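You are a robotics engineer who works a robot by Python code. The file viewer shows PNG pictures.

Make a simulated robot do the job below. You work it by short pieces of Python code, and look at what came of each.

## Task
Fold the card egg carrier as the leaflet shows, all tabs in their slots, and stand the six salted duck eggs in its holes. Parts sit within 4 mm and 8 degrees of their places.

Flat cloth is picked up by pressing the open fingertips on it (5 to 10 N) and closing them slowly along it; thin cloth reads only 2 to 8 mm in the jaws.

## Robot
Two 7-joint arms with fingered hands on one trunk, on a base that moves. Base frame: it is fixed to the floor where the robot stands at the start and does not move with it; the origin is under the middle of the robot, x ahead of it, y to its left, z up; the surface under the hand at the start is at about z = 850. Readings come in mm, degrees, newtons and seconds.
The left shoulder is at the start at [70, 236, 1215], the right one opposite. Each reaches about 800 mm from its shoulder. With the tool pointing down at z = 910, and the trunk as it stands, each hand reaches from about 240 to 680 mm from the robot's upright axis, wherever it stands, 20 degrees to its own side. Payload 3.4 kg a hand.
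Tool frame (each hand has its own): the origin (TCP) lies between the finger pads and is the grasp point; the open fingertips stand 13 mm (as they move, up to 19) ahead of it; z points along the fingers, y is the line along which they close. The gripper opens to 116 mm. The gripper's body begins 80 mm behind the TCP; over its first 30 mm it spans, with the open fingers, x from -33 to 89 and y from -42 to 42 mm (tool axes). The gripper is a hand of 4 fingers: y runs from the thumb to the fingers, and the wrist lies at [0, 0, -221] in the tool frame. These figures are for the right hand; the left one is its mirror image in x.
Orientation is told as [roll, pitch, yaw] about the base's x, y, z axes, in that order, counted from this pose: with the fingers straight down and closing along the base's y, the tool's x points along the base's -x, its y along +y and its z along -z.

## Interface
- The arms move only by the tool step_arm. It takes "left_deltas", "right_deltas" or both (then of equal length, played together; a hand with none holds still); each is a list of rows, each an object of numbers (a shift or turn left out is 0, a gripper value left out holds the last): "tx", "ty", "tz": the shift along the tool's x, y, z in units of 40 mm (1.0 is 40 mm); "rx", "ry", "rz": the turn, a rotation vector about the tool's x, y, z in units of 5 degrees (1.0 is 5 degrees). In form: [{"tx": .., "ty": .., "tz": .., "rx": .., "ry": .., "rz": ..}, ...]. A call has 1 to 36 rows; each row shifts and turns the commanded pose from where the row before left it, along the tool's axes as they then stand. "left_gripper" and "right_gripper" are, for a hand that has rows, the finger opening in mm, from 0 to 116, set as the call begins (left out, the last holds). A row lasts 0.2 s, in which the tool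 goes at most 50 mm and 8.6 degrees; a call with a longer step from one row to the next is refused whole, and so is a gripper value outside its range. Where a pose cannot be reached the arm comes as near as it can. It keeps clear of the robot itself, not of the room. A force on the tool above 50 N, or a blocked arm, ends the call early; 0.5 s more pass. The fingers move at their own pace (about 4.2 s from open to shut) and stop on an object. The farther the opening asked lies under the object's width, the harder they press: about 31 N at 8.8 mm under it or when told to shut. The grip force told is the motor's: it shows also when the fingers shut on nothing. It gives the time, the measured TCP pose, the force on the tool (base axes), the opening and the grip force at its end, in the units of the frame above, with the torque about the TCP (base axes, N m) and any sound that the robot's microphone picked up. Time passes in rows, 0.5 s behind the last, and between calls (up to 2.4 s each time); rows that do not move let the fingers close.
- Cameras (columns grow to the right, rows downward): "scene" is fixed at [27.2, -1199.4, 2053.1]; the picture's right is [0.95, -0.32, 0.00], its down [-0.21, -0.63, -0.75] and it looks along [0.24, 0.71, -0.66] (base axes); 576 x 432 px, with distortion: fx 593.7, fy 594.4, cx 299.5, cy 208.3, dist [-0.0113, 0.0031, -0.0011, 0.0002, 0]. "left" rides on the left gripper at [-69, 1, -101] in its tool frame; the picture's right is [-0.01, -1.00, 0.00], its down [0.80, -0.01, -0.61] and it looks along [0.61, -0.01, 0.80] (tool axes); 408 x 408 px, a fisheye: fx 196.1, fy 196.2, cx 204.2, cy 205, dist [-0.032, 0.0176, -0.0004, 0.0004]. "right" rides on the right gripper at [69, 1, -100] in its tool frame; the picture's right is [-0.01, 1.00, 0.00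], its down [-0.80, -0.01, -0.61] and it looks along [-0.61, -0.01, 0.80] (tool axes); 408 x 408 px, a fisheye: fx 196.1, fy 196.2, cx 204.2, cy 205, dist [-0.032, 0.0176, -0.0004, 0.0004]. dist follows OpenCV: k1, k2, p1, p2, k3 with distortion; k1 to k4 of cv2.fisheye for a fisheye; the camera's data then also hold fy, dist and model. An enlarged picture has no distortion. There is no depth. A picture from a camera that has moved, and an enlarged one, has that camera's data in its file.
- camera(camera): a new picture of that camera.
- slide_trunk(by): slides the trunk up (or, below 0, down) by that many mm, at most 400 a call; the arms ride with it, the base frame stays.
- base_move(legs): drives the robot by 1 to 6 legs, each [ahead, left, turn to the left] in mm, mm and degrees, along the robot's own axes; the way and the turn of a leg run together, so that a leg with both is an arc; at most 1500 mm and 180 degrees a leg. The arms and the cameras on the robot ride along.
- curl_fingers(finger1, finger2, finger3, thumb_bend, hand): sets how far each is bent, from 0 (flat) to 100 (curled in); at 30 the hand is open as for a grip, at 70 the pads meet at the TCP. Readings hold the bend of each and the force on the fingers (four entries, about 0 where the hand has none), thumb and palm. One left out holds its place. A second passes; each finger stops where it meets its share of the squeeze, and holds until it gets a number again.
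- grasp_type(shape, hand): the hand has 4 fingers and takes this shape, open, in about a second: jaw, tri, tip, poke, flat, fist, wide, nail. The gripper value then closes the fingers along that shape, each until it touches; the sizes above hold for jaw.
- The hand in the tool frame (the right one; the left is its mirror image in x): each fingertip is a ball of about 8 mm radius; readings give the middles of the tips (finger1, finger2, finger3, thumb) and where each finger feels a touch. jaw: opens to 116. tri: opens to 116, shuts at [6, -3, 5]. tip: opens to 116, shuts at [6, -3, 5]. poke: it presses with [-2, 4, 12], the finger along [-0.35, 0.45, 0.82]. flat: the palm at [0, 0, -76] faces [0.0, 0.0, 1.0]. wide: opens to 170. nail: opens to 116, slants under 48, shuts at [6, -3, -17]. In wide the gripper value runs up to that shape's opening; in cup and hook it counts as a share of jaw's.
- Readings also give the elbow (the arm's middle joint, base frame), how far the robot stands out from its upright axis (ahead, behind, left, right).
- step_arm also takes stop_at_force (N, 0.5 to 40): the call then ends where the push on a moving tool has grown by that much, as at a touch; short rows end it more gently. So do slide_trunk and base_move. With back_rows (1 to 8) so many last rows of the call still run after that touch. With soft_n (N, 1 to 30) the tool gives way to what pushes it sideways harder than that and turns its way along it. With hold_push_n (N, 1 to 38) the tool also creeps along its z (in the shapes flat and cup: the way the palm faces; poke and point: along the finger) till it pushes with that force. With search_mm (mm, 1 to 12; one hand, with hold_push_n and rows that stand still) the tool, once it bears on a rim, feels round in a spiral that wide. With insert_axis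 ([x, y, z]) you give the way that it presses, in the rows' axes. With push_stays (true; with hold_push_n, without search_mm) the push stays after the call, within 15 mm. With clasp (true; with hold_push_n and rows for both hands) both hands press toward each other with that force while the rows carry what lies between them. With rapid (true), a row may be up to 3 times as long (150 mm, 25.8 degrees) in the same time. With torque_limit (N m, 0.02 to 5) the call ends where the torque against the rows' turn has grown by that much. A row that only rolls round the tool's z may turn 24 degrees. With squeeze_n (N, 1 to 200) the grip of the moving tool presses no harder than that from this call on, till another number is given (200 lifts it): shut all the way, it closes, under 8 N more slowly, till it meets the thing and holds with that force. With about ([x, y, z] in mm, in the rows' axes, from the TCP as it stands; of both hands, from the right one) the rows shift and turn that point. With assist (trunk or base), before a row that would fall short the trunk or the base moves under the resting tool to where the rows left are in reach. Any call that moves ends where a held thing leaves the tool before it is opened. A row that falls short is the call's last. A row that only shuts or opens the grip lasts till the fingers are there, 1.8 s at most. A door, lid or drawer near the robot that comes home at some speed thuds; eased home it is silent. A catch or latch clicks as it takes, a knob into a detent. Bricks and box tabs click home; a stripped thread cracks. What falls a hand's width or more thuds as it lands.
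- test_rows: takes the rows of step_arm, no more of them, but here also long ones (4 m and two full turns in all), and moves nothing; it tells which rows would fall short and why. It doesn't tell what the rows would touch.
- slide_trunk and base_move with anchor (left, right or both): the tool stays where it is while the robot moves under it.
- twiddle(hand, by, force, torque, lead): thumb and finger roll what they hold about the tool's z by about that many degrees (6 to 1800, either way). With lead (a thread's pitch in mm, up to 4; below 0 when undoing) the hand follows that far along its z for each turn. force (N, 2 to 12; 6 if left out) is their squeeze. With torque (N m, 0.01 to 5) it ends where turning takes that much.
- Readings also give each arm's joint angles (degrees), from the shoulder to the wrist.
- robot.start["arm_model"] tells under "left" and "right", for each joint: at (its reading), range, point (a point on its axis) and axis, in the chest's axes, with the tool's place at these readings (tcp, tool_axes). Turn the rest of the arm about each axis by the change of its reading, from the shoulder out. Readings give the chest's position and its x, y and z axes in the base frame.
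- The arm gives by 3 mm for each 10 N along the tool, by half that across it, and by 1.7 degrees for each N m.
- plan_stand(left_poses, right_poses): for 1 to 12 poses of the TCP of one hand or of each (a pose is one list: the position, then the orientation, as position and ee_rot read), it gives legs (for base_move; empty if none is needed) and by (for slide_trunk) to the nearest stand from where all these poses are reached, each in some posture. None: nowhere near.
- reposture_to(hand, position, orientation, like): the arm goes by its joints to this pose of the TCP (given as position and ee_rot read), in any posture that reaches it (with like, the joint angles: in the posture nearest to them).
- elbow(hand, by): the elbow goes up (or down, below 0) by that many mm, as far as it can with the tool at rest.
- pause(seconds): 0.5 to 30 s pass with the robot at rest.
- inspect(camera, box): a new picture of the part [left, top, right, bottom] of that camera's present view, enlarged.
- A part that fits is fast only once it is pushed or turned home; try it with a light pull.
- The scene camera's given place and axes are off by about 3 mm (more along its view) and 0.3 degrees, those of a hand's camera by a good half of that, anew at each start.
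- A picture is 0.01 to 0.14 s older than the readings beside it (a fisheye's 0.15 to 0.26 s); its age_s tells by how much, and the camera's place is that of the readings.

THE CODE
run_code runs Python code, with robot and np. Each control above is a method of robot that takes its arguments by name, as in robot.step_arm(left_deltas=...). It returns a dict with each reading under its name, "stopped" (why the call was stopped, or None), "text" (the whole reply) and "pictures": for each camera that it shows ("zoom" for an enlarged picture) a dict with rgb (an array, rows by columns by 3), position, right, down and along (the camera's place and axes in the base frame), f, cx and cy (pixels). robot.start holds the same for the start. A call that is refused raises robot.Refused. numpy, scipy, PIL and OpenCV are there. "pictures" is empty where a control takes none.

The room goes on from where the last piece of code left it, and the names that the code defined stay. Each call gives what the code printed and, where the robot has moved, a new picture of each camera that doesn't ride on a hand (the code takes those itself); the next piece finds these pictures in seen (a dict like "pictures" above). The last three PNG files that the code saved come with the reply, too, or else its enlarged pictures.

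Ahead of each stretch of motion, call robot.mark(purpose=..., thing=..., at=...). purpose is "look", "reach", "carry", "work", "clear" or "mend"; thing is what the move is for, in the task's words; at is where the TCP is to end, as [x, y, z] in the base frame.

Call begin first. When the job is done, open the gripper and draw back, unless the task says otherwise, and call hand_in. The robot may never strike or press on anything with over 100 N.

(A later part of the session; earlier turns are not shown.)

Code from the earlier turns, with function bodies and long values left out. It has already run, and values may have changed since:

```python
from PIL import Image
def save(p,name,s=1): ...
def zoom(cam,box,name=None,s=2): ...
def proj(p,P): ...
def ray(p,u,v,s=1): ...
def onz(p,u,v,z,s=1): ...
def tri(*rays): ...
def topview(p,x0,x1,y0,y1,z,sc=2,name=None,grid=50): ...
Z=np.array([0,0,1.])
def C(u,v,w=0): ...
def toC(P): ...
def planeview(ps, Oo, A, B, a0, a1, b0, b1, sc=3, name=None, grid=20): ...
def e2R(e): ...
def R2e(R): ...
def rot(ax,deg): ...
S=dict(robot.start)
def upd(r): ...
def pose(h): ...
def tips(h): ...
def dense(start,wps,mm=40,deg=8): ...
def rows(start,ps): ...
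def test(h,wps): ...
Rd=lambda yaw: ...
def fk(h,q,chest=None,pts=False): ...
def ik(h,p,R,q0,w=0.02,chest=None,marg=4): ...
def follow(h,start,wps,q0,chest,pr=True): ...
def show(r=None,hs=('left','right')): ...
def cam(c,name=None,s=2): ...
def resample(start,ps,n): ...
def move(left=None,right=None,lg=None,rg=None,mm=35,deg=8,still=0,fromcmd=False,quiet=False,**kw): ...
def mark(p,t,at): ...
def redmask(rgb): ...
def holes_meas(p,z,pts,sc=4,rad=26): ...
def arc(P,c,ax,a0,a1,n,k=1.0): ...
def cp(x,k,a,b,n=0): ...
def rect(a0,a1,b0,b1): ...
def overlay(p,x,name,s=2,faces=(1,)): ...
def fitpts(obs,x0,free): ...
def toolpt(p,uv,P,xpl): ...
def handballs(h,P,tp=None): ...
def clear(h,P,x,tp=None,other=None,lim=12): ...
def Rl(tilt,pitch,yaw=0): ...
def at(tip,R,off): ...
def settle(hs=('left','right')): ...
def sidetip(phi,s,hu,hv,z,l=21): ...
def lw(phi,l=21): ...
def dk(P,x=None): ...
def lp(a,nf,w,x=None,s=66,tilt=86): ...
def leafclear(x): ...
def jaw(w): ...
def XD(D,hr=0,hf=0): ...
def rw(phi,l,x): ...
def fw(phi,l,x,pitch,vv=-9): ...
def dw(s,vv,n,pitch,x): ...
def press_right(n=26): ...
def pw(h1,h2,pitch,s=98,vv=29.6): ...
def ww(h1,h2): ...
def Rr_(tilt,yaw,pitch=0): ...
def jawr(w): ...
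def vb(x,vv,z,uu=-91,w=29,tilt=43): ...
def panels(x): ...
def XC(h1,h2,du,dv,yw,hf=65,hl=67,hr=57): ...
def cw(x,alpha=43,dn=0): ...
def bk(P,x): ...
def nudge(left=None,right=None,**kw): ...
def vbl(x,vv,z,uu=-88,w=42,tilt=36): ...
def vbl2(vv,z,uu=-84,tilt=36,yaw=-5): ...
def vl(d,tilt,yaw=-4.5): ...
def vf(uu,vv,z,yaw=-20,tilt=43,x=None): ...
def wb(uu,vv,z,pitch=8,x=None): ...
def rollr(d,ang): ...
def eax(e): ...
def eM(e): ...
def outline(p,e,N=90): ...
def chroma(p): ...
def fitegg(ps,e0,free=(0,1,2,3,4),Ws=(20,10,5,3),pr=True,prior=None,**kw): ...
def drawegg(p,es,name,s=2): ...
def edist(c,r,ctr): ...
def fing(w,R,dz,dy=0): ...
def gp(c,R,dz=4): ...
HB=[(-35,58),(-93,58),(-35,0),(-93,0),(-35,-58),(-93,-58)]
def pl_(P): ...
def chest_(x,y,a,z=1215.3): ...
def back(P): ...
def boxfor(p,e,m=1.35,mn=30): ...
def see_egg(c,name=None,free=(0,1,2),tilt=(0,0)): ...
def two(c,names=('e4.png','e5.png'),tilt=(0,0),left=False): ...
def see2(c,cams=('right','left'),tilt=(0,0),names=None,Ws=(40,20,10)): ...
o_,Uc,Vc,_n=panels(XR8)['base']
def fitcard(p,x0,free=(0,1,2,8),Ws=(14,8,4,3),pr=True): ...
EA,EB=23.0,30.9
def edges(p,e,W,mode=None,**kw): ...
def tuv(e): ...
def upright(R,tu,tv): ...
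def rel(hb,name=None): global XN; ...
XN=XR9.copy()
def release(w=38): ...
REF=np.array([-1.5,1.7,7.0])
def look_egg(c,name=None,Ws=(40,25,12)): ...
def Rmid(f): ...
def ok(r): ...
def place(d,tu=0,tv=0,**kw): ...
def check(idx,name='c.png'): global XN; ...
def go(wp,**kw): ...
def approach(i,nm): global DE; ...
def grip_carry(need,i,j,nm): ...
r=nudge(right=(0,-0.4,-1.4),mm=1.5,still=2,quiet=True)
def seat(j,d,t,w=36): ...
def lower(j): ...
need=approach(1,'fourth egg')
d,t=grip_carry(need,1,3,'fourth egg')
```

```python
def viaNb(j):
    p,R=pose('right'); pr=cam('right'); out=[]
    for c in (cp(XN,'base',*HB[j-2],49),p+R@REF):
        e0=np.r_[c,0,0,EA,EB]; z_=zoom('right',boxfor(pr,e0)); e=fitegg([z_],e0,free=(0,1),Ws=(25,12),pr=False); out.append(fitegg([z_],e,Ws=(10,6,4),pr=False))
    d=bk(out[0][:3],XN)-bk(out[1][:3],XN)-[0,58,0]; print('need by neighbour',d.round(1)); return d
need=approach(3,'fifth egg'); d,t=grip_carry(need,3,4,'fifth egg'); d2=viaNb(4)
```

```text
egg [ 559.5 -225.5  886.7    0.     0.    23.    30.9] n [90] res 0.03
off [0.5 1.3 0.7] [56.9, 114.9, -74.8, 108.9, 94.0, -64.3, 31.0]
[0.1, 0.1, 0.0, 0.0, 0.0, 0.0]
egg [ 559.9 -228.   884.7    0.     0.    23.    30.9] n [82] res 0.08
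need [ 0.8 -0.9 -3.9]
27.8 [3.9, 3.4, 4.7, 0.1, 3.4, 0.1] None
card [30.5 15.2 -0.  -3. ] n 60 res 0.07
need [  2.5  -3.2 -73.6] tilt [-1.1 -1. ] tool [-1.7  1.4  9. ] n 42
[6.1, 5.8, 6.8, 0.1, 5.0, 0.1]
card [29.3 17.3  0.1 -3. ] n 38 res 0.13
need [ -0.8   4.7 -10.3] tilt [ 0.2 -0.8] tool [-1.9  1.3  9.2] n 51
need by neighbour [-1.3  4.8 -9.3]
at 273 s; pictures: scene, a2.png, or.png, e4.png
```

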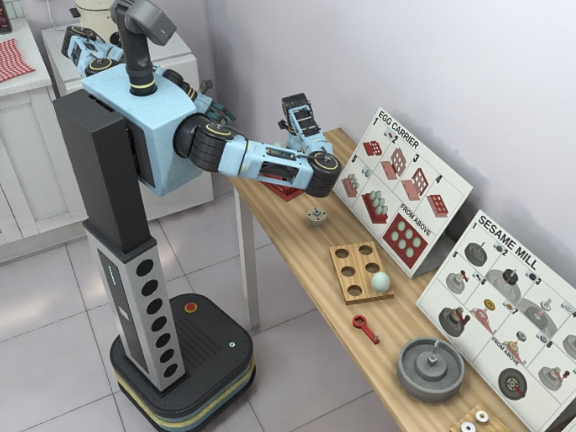

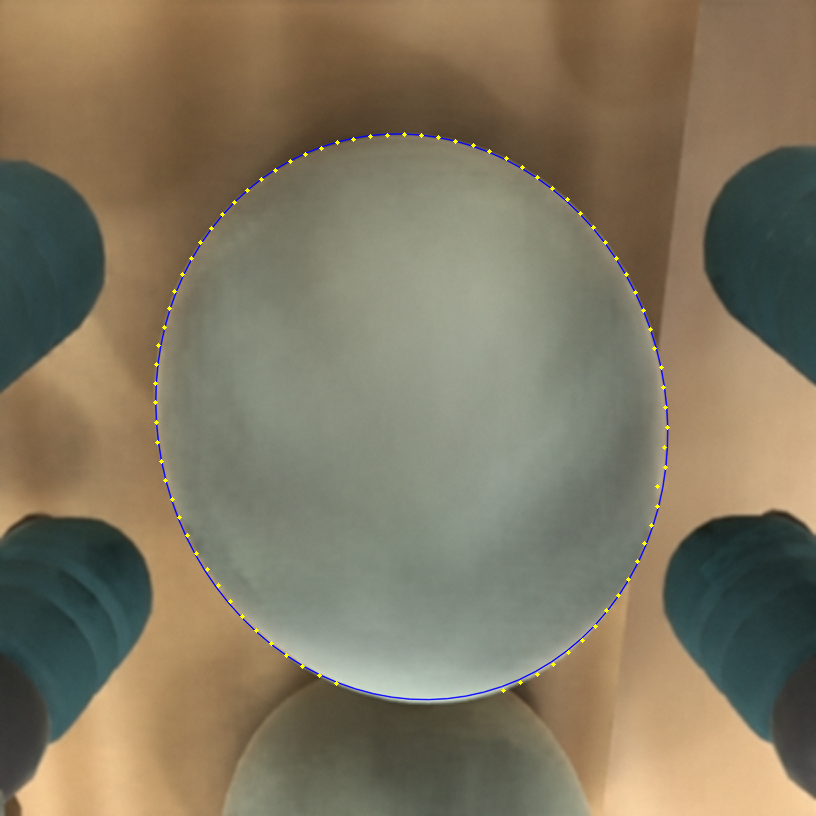

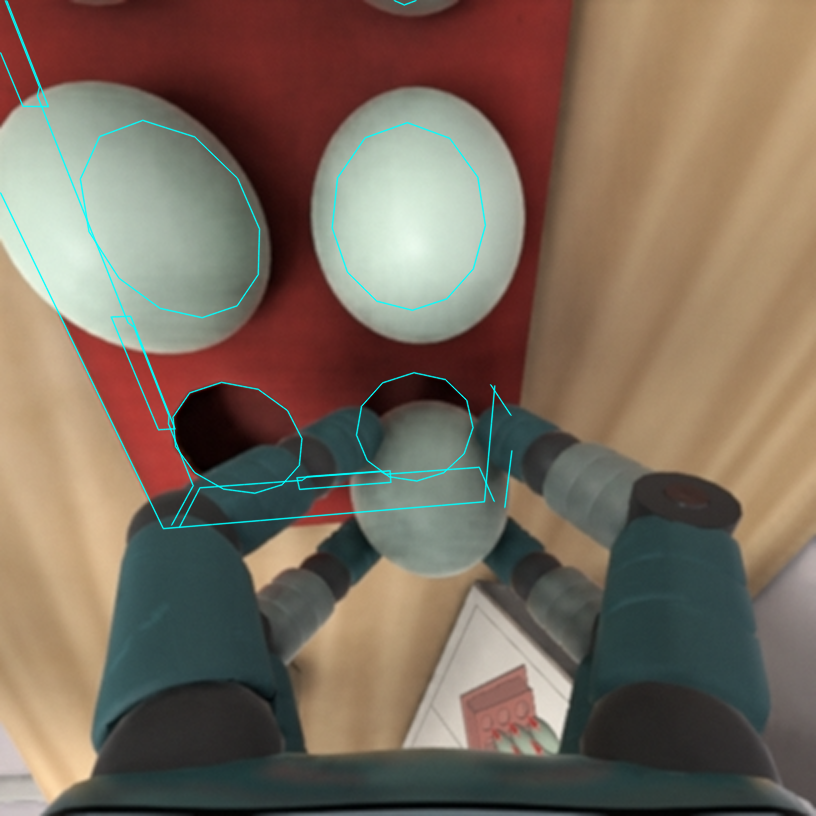

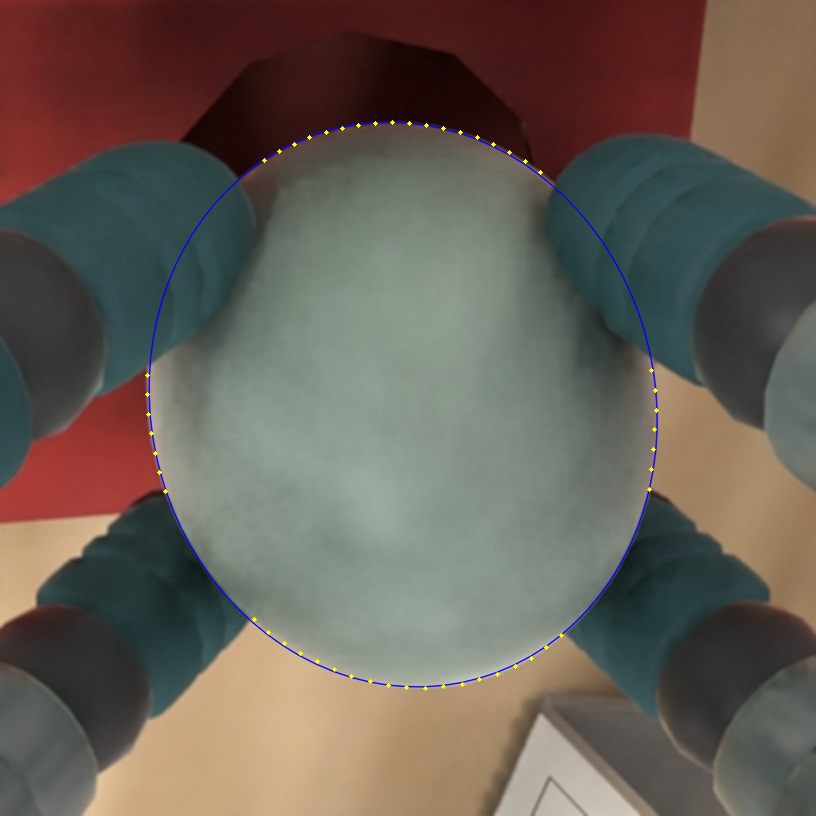

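```python
seat(4,d,t,38)
```

```text
stopped in row 6 (right hand): the force on the tool changed by as much as was asked; the commanded pose now lies on the row's line, as far along as the tool got None None [6.2, 6.0, 7.0, 0.1, 5.4, 0.0]
card [28.8 16.4 -0.2 -3.1] n 29 res 0.16
need [-0.2 -1.6 -2. ] tilt [-2.   3.6] tool [-1.6  1.4  8.6] n 45
stopped: None t 277.6
{"right joints allow a turn about the tool's z of": [110.0, -240.0]}
right C [ -8.2 -38.5 128.7] rot [7.71, -1.07, -65.67] F(uvz) [-1.4  1.  -0.4] M [-0.01, -0.01, 0.02] w 39.1 gf 0.1 ff [0.0, 0.0, 0.1, 0.0, 0.0, 0.1]
card [29.1 17.3 -0.1 -1.4] n 67 res 0.17
0 at [-0.6 -1.4 51.1] tilt [ 0.3 -1.1] n 90
1 at [ 1.  -1.6 51.4] tilt [-0.8 -1.4] n 90
2 at [-0.5  0.1 50.9] tilt [-0.4  1.5] n 90
3 at [ 0.9  0.1 50.6] tilt [-0.6  0.6] n 90
4 at [-0.4  1.4 50.7] tilt [ 0.3 -0.7] n 77
at 278 s; pictures: scene, or.png, e4.png, c.png
```

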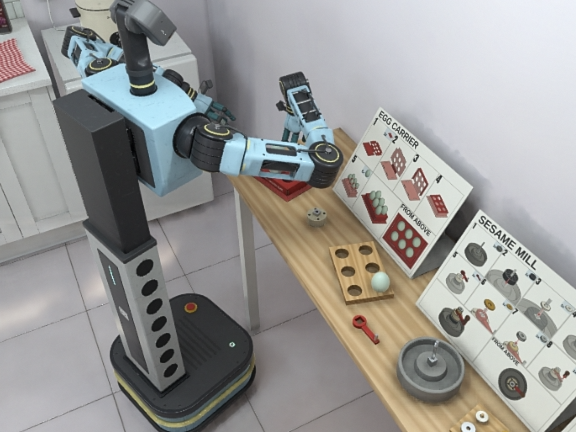

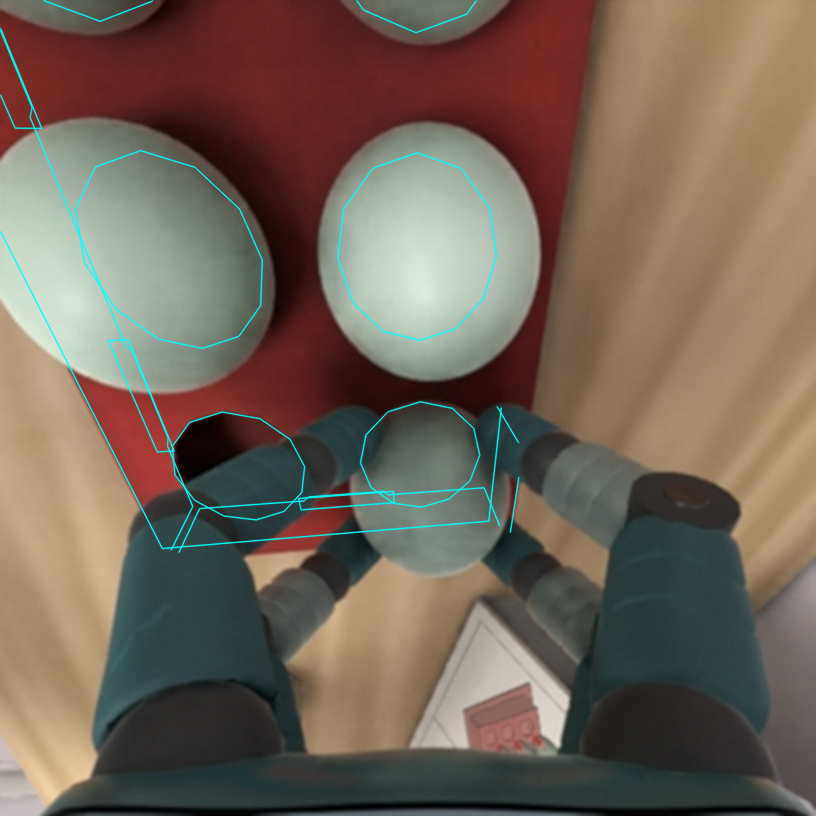

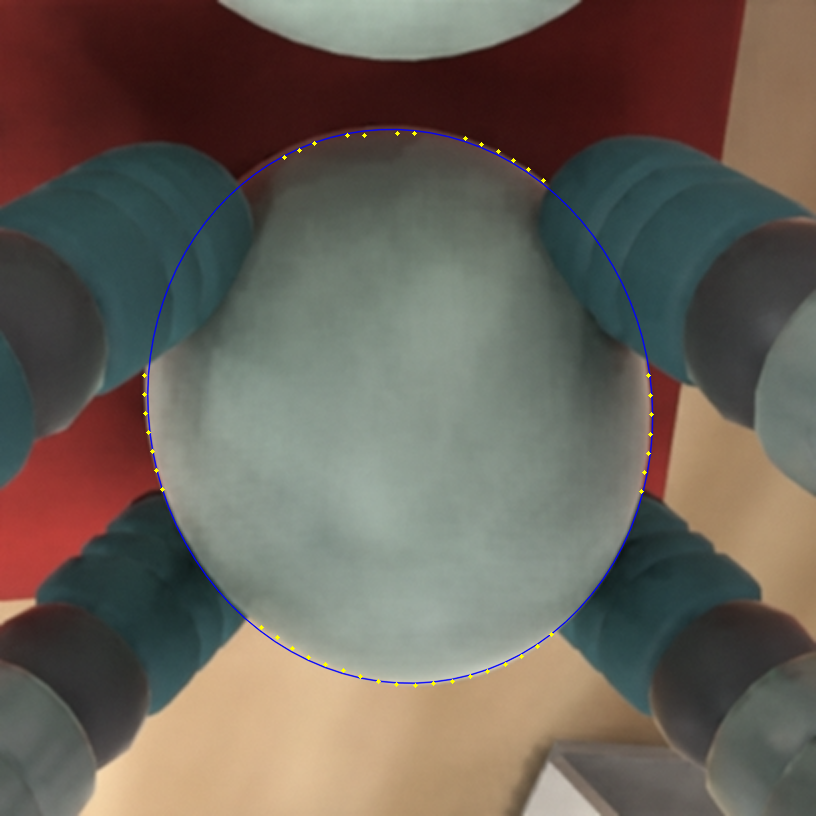

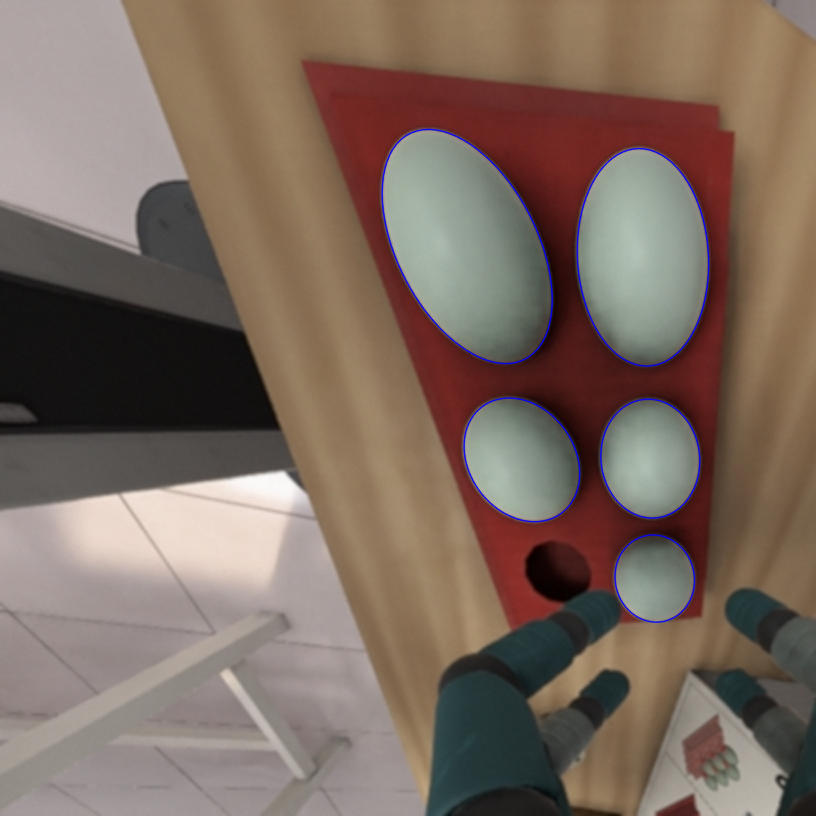

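```python
need=approach(5,'sixth egg'); d,t=grip_carry(need,5,5,'sixth egg'); d2=viaNb(5)
```

```text
egg [ 550.8 -295.7  886.5    0.     0.    23.    30.9] n [90] res 0.04
off [-0.4 -0.6  0.5] [58.0, 118.8, -79.1, 100.3, 99.7, -62.4, 16.6]
[0.0, 0.0, 0.1, 0.1, 0.0, 0.1]
egg [ 551.9 -295.6  884.6    0.     0.    23.    30.9] n [90] res 0.08
need [ 2.1 -1.4 -5.2]
29.8 [4.1, 3.5, 4.9, 0.0, 2.9, 0.0] None
card [26.9 22.5  3.4 -1.7] n 30 res 0.25
need [  0.1  -2.9 -76.2] tilt [ 1.  -3.5] tool [-1.8  1.8  6.1] n 52
[6.5, 6.2, 7.7, 0.0, 6.3, 0.0]
card [29.2 17.4 -0.1 -2.9] n 22 res 0.11
need [  0.6   0.9 -11.9] tilt [0.7 0.1] tool [-1.5  1.8  5.7] n 49
need by neighbour [ -0.3   1.3 -11. ]
at 291 s; pictures: scene, a2.png, or.png, e4.png
```

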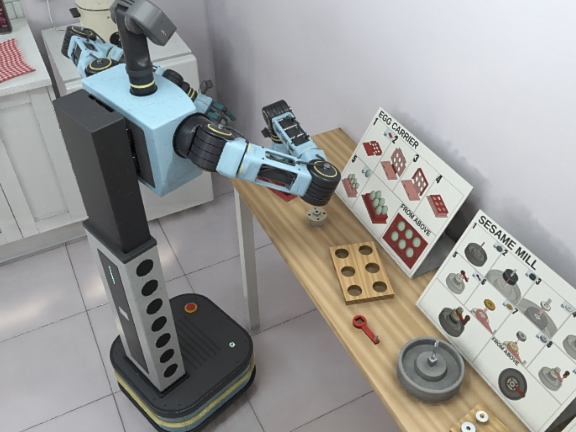

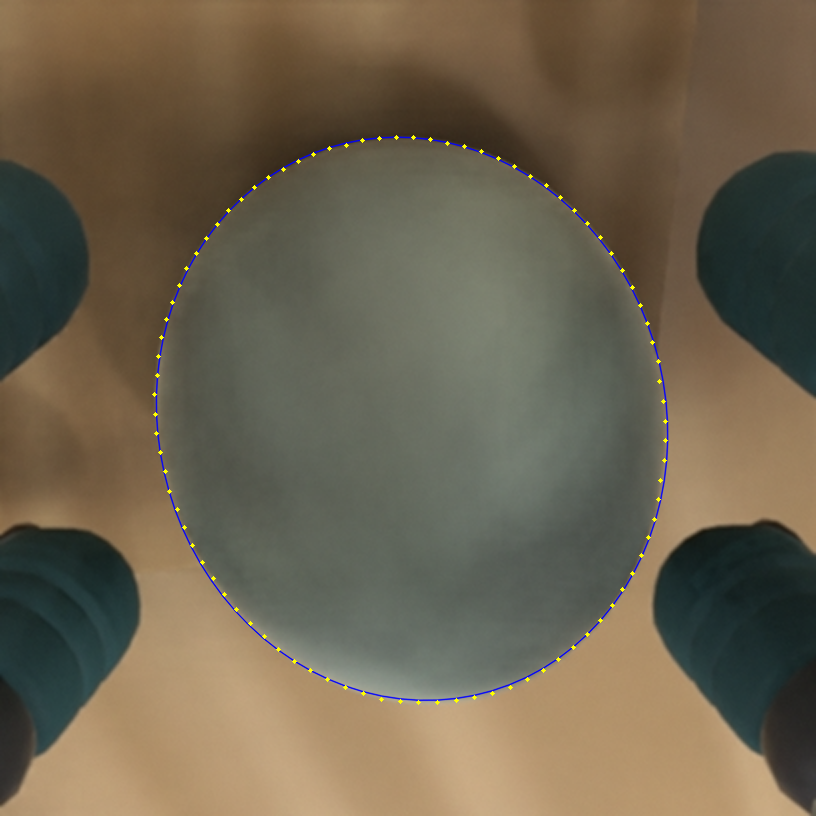

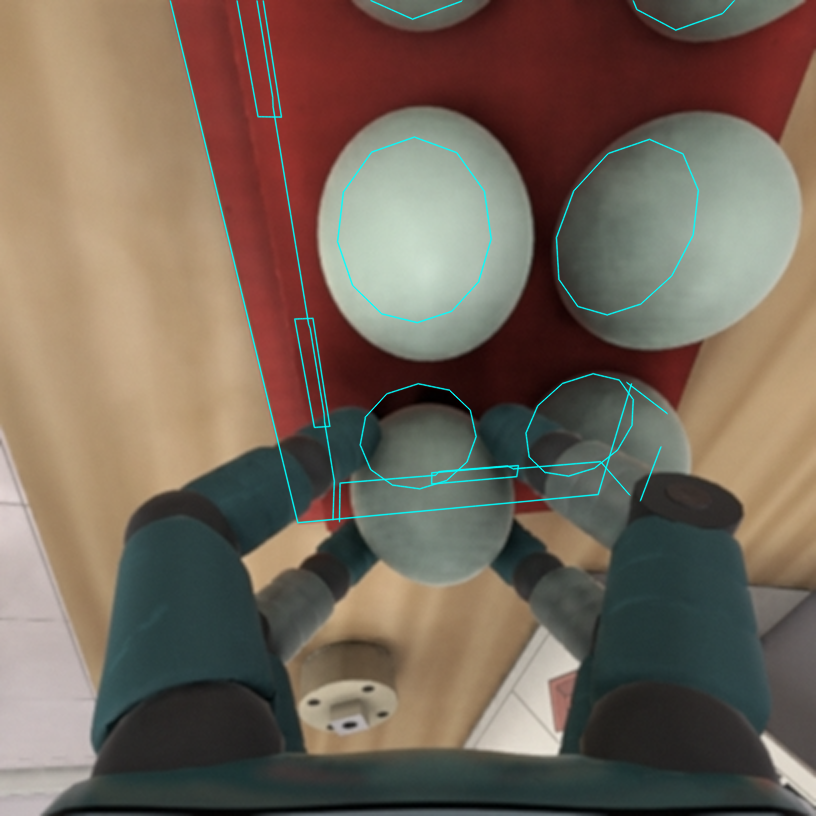

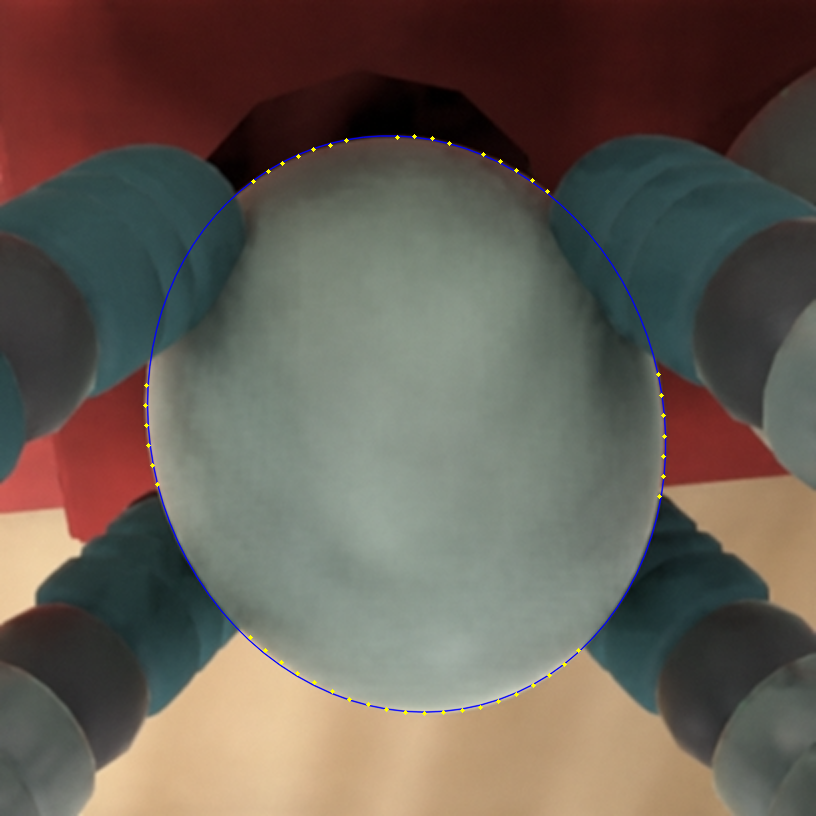

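```python
r=place((0.3,1.6,-13.3),0.4,0,stop_at_force=2.5,still=1)
d2=viaNb(5)
if np.abs(d2).max()<2.5:
    release(38); check(range(6))
```

```text
stopped in row 4 (right hand): the force on the tool changed by as much as was asked; the commanded pose now lies on the row's line, as far along as the tool got None None [6.9, 6.6, 7.5, 0.0, 6.4, 0.0]
need by neighbour [ 0.2  1.3 -1.2]
stopped: None t 295.3
{"right joints allow a turn about the tool's z of": [100.0, -250.0]}
right C [-68.2 -37.9 126. ] rot [8.82, -1.77, -65.7] F(uvz) [-1.  -0.3 -0.1] M [0.01, -0.03, 0.01] w 37.6 gf 0.1 ff [0.1, 0.0, 0.1, 0.0, 0.0, 0.0]
card [29.  19.1 -0.1 -2.5] n 38 res 0.10
0 at [-2.6 -1.8 52.1] tilt [-0.7 -0.6] n 90
1 at [-1.  -1.9 51.7] tilt [ 0.9 -1. ] n 90
2 at [-2.2 -0.4 51.8] tilt [-0.2  0.6] n 90
3 at [-0.8 -0.4 51.5] tilt [0.3 1.6] n 90
4 at [-2.2  1.1 52.6] tilt [-1.  -0.3] n 51
5 at [-1.   1.1 51.6] tilt [-2.2  1.6] n 75
at 295 s; pictures: scene, c.png
```

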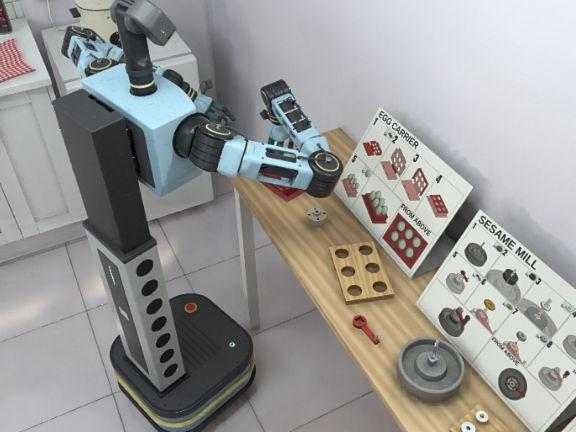

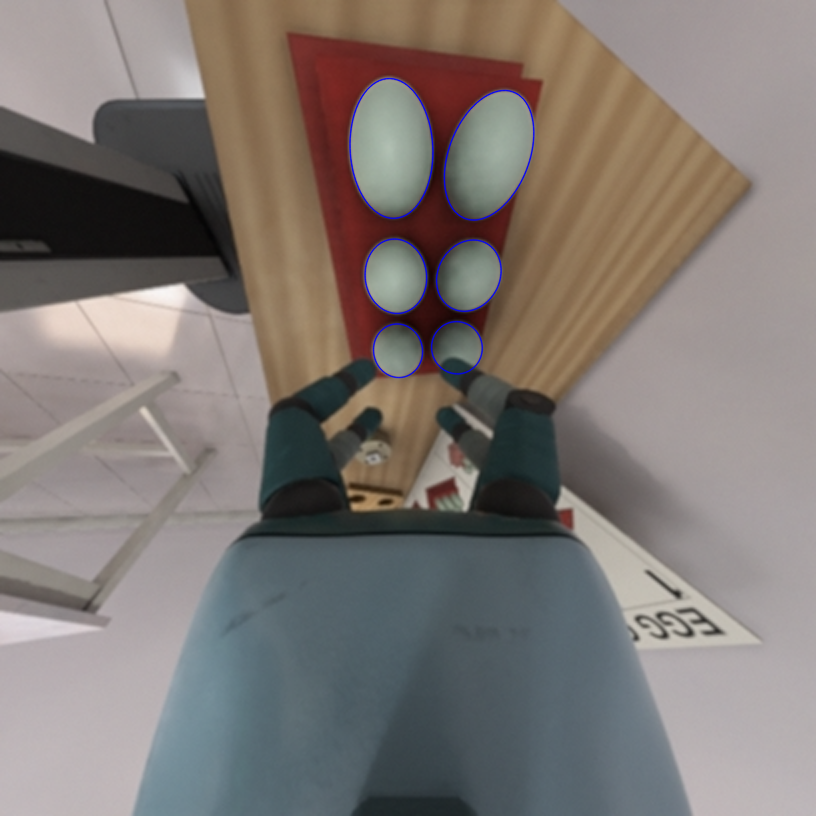

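```python
end=(np.array([495,-130,990.]),Rmid(.35),42)
mark('clear','egg carrier',end[0])
r=go([(np.array([480,60,985.]),Rmid(.7),42),end],rg=80); show(r)
zc=zoom('scene',[240,135,336,207],'zc.png'); zd=zoom('scene',[255,165,320,208],'zd.png'); zl=zoom('left',[215,100,335,220],'zl.png')
```

```text
stopped: None t 297.7
{"right joints allow a turn about the tool's z of": [130.0, -210.0]}
left C [-81.7 253.7  99.7] rot [-39.6, -28.1, 42.6] F(uvz) [ 0.3 -0.6  0.1] M [-0.01, 0.01, -0.02] w 42.6 gf 0.0 ff [0.0, 0.0, 0.1, 0.0, 0.0, 0.0]
right C [-157.  -350.   132.5] rot [7.9, 0.4, -86.07] F(uvz) [ 0.1 -0.3 -0.4] M [-0.03, 0.05, -0.02] w 80.4 gf 0.0 ff [0.0, 0.1, 0.1, 0.1, 0.1, 0.0]
at 298 s; pictures: scene, zc.png, zd.png, zl.png
```

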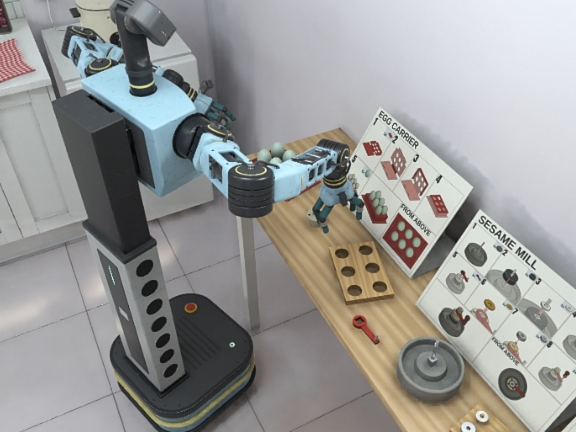

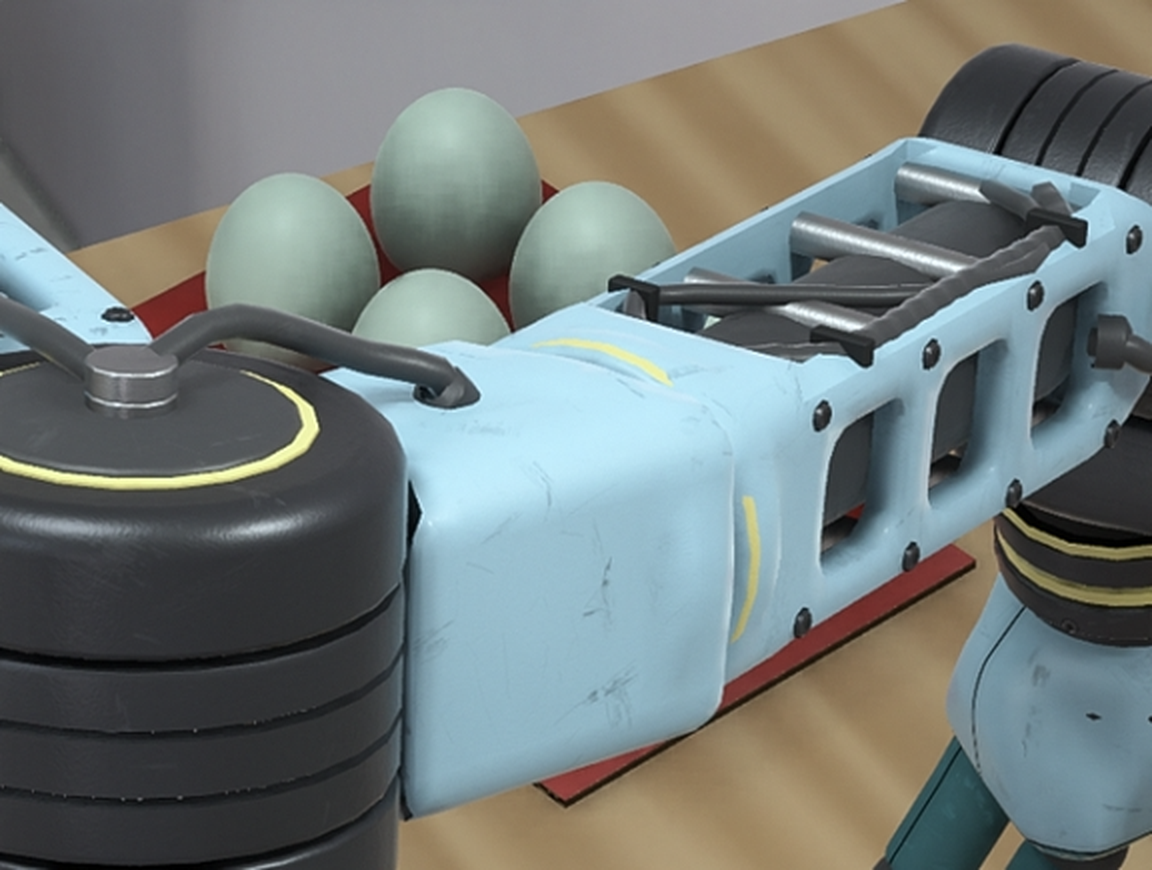

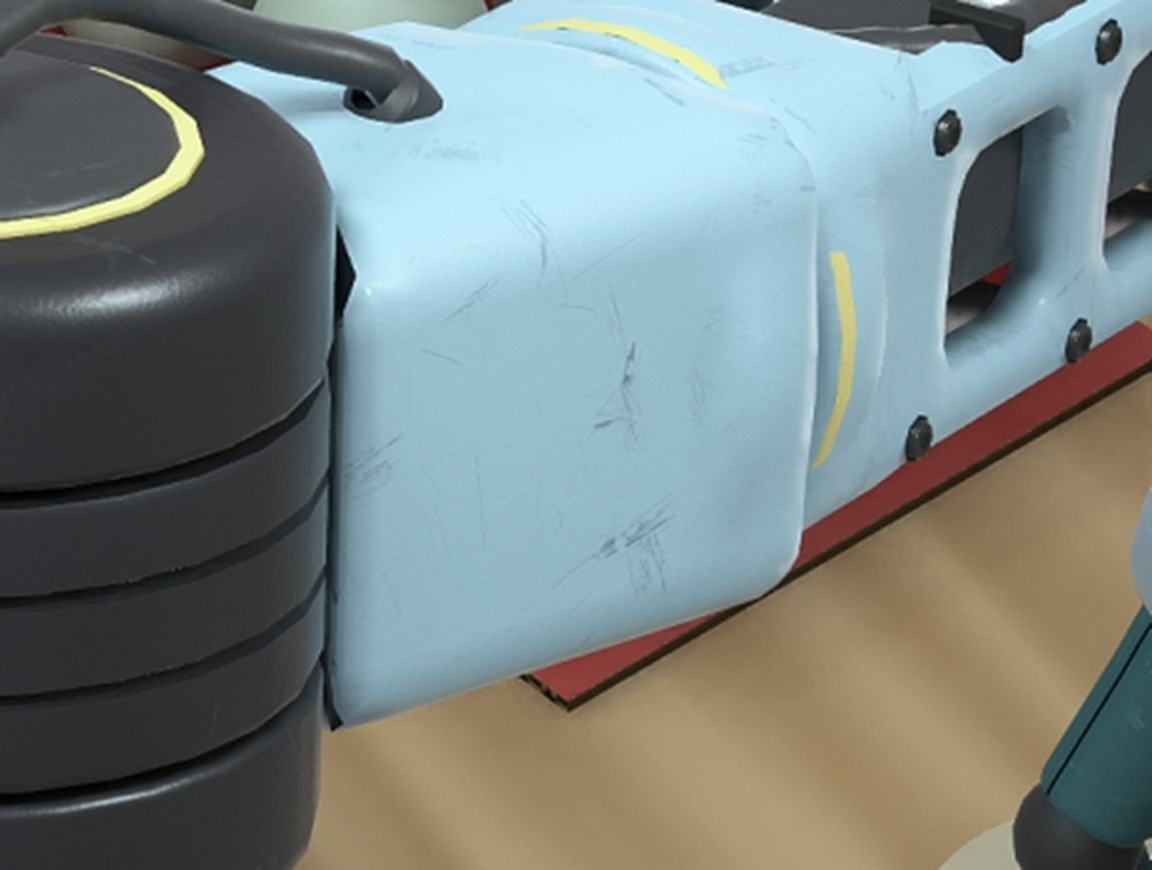

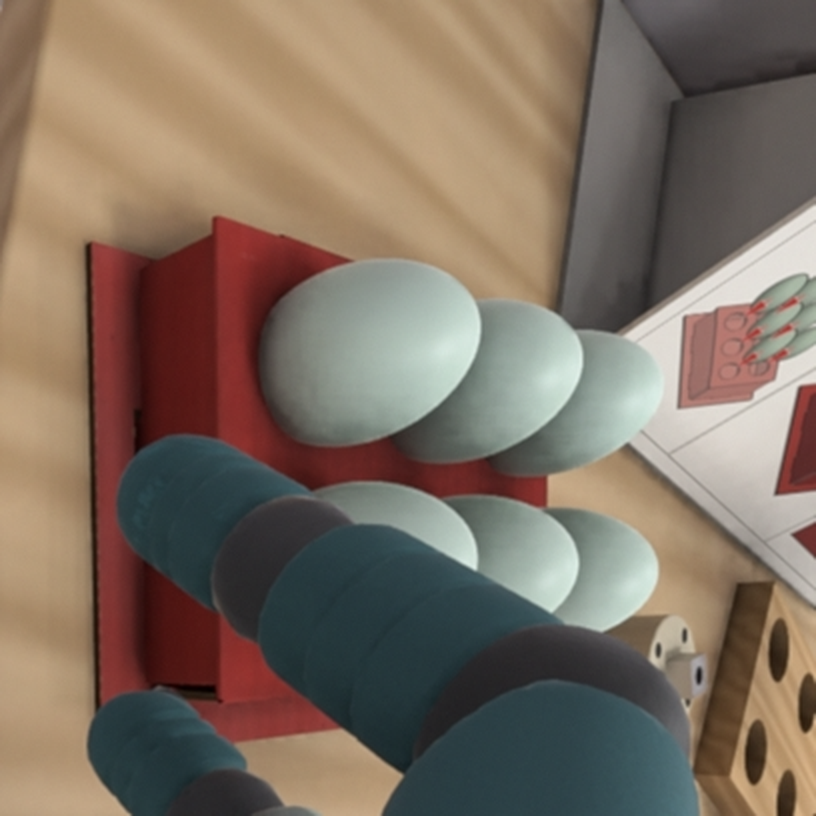

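```python
mark('look','front and right tabs',pose('right')[0])
r=upd(robot.elbow(hand='right',by=-130)); print(r['stopped'],r['right_elbow'],r.get('heard'))
zc=zoom('scene',[240,135,336,207],'zc.png'); zd=zoom('scene',[255,165,320,208],'zd.png')
a=np.asarray(robot.start['pictures']['scene']['rgb']).astype(np.uint8); b=np.asarray(cam('scene')['rgb']).astype(np.uint8)
Image.fromarray(np.concatenate([a[90:,220:],b[90:,220:]],1)).resize((1424,684)).save('cmp.png')
```

```text
None [212.4, -309.9, 1162.1] None
at 299 s; pictures: scene, zc.png, zd.png, cmp.png
```

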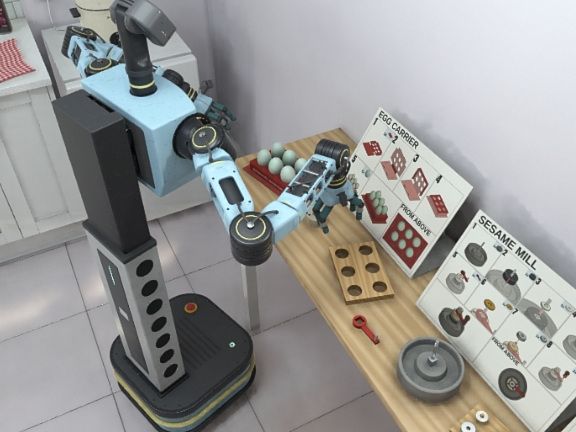

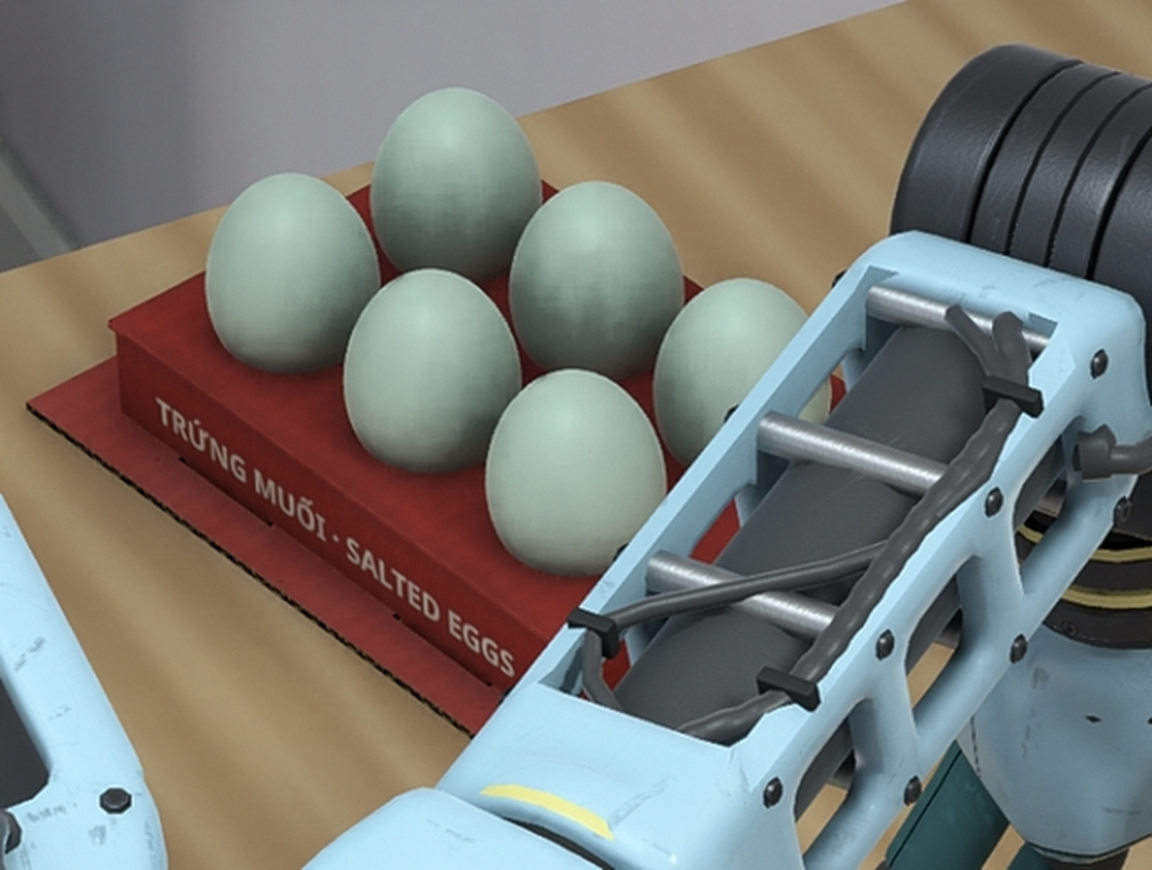

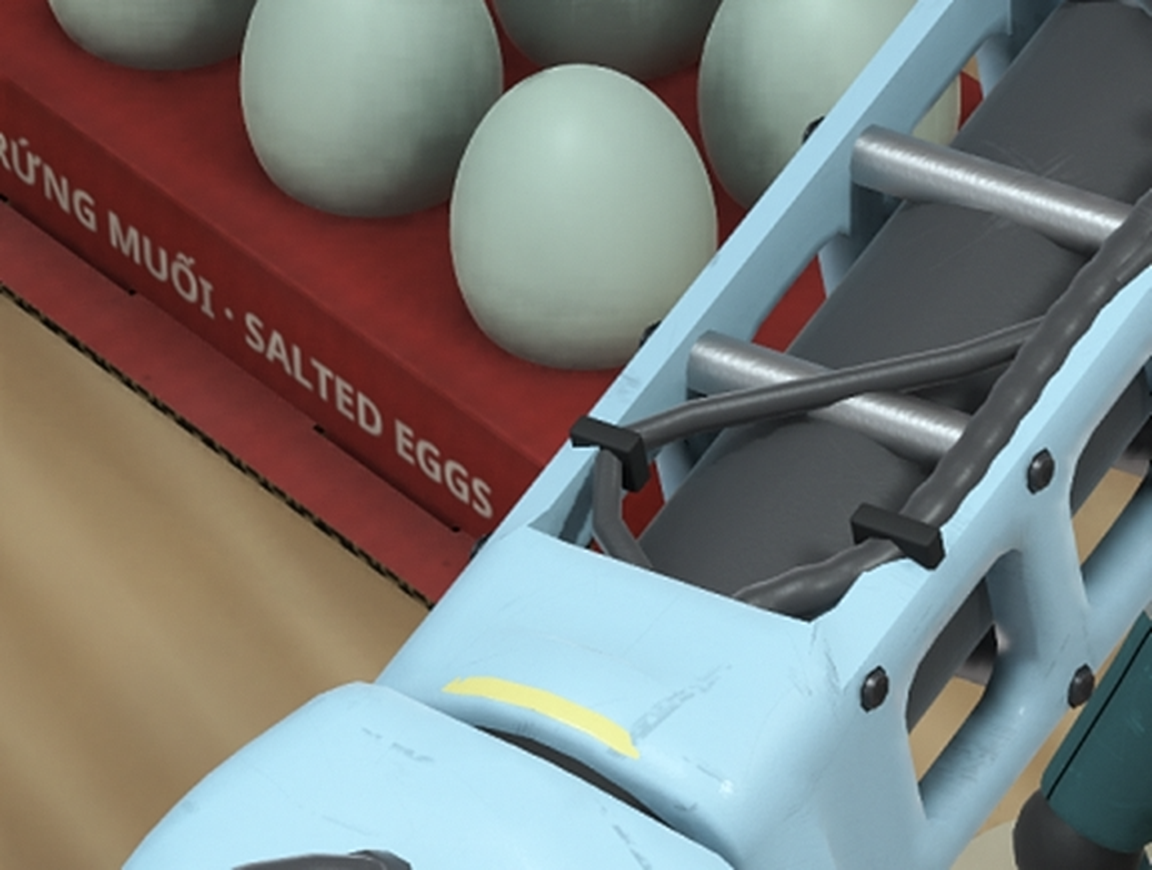

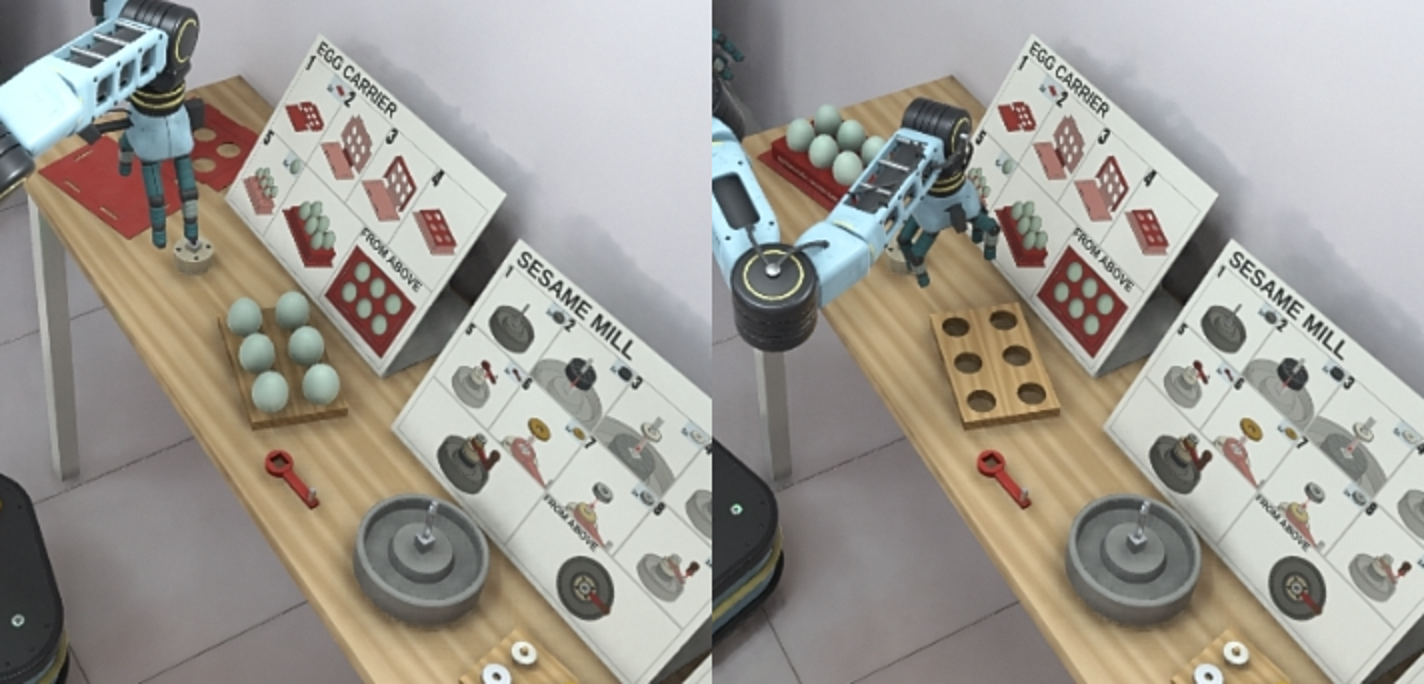

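Request:
hand_in()

```text
Handed in.
```

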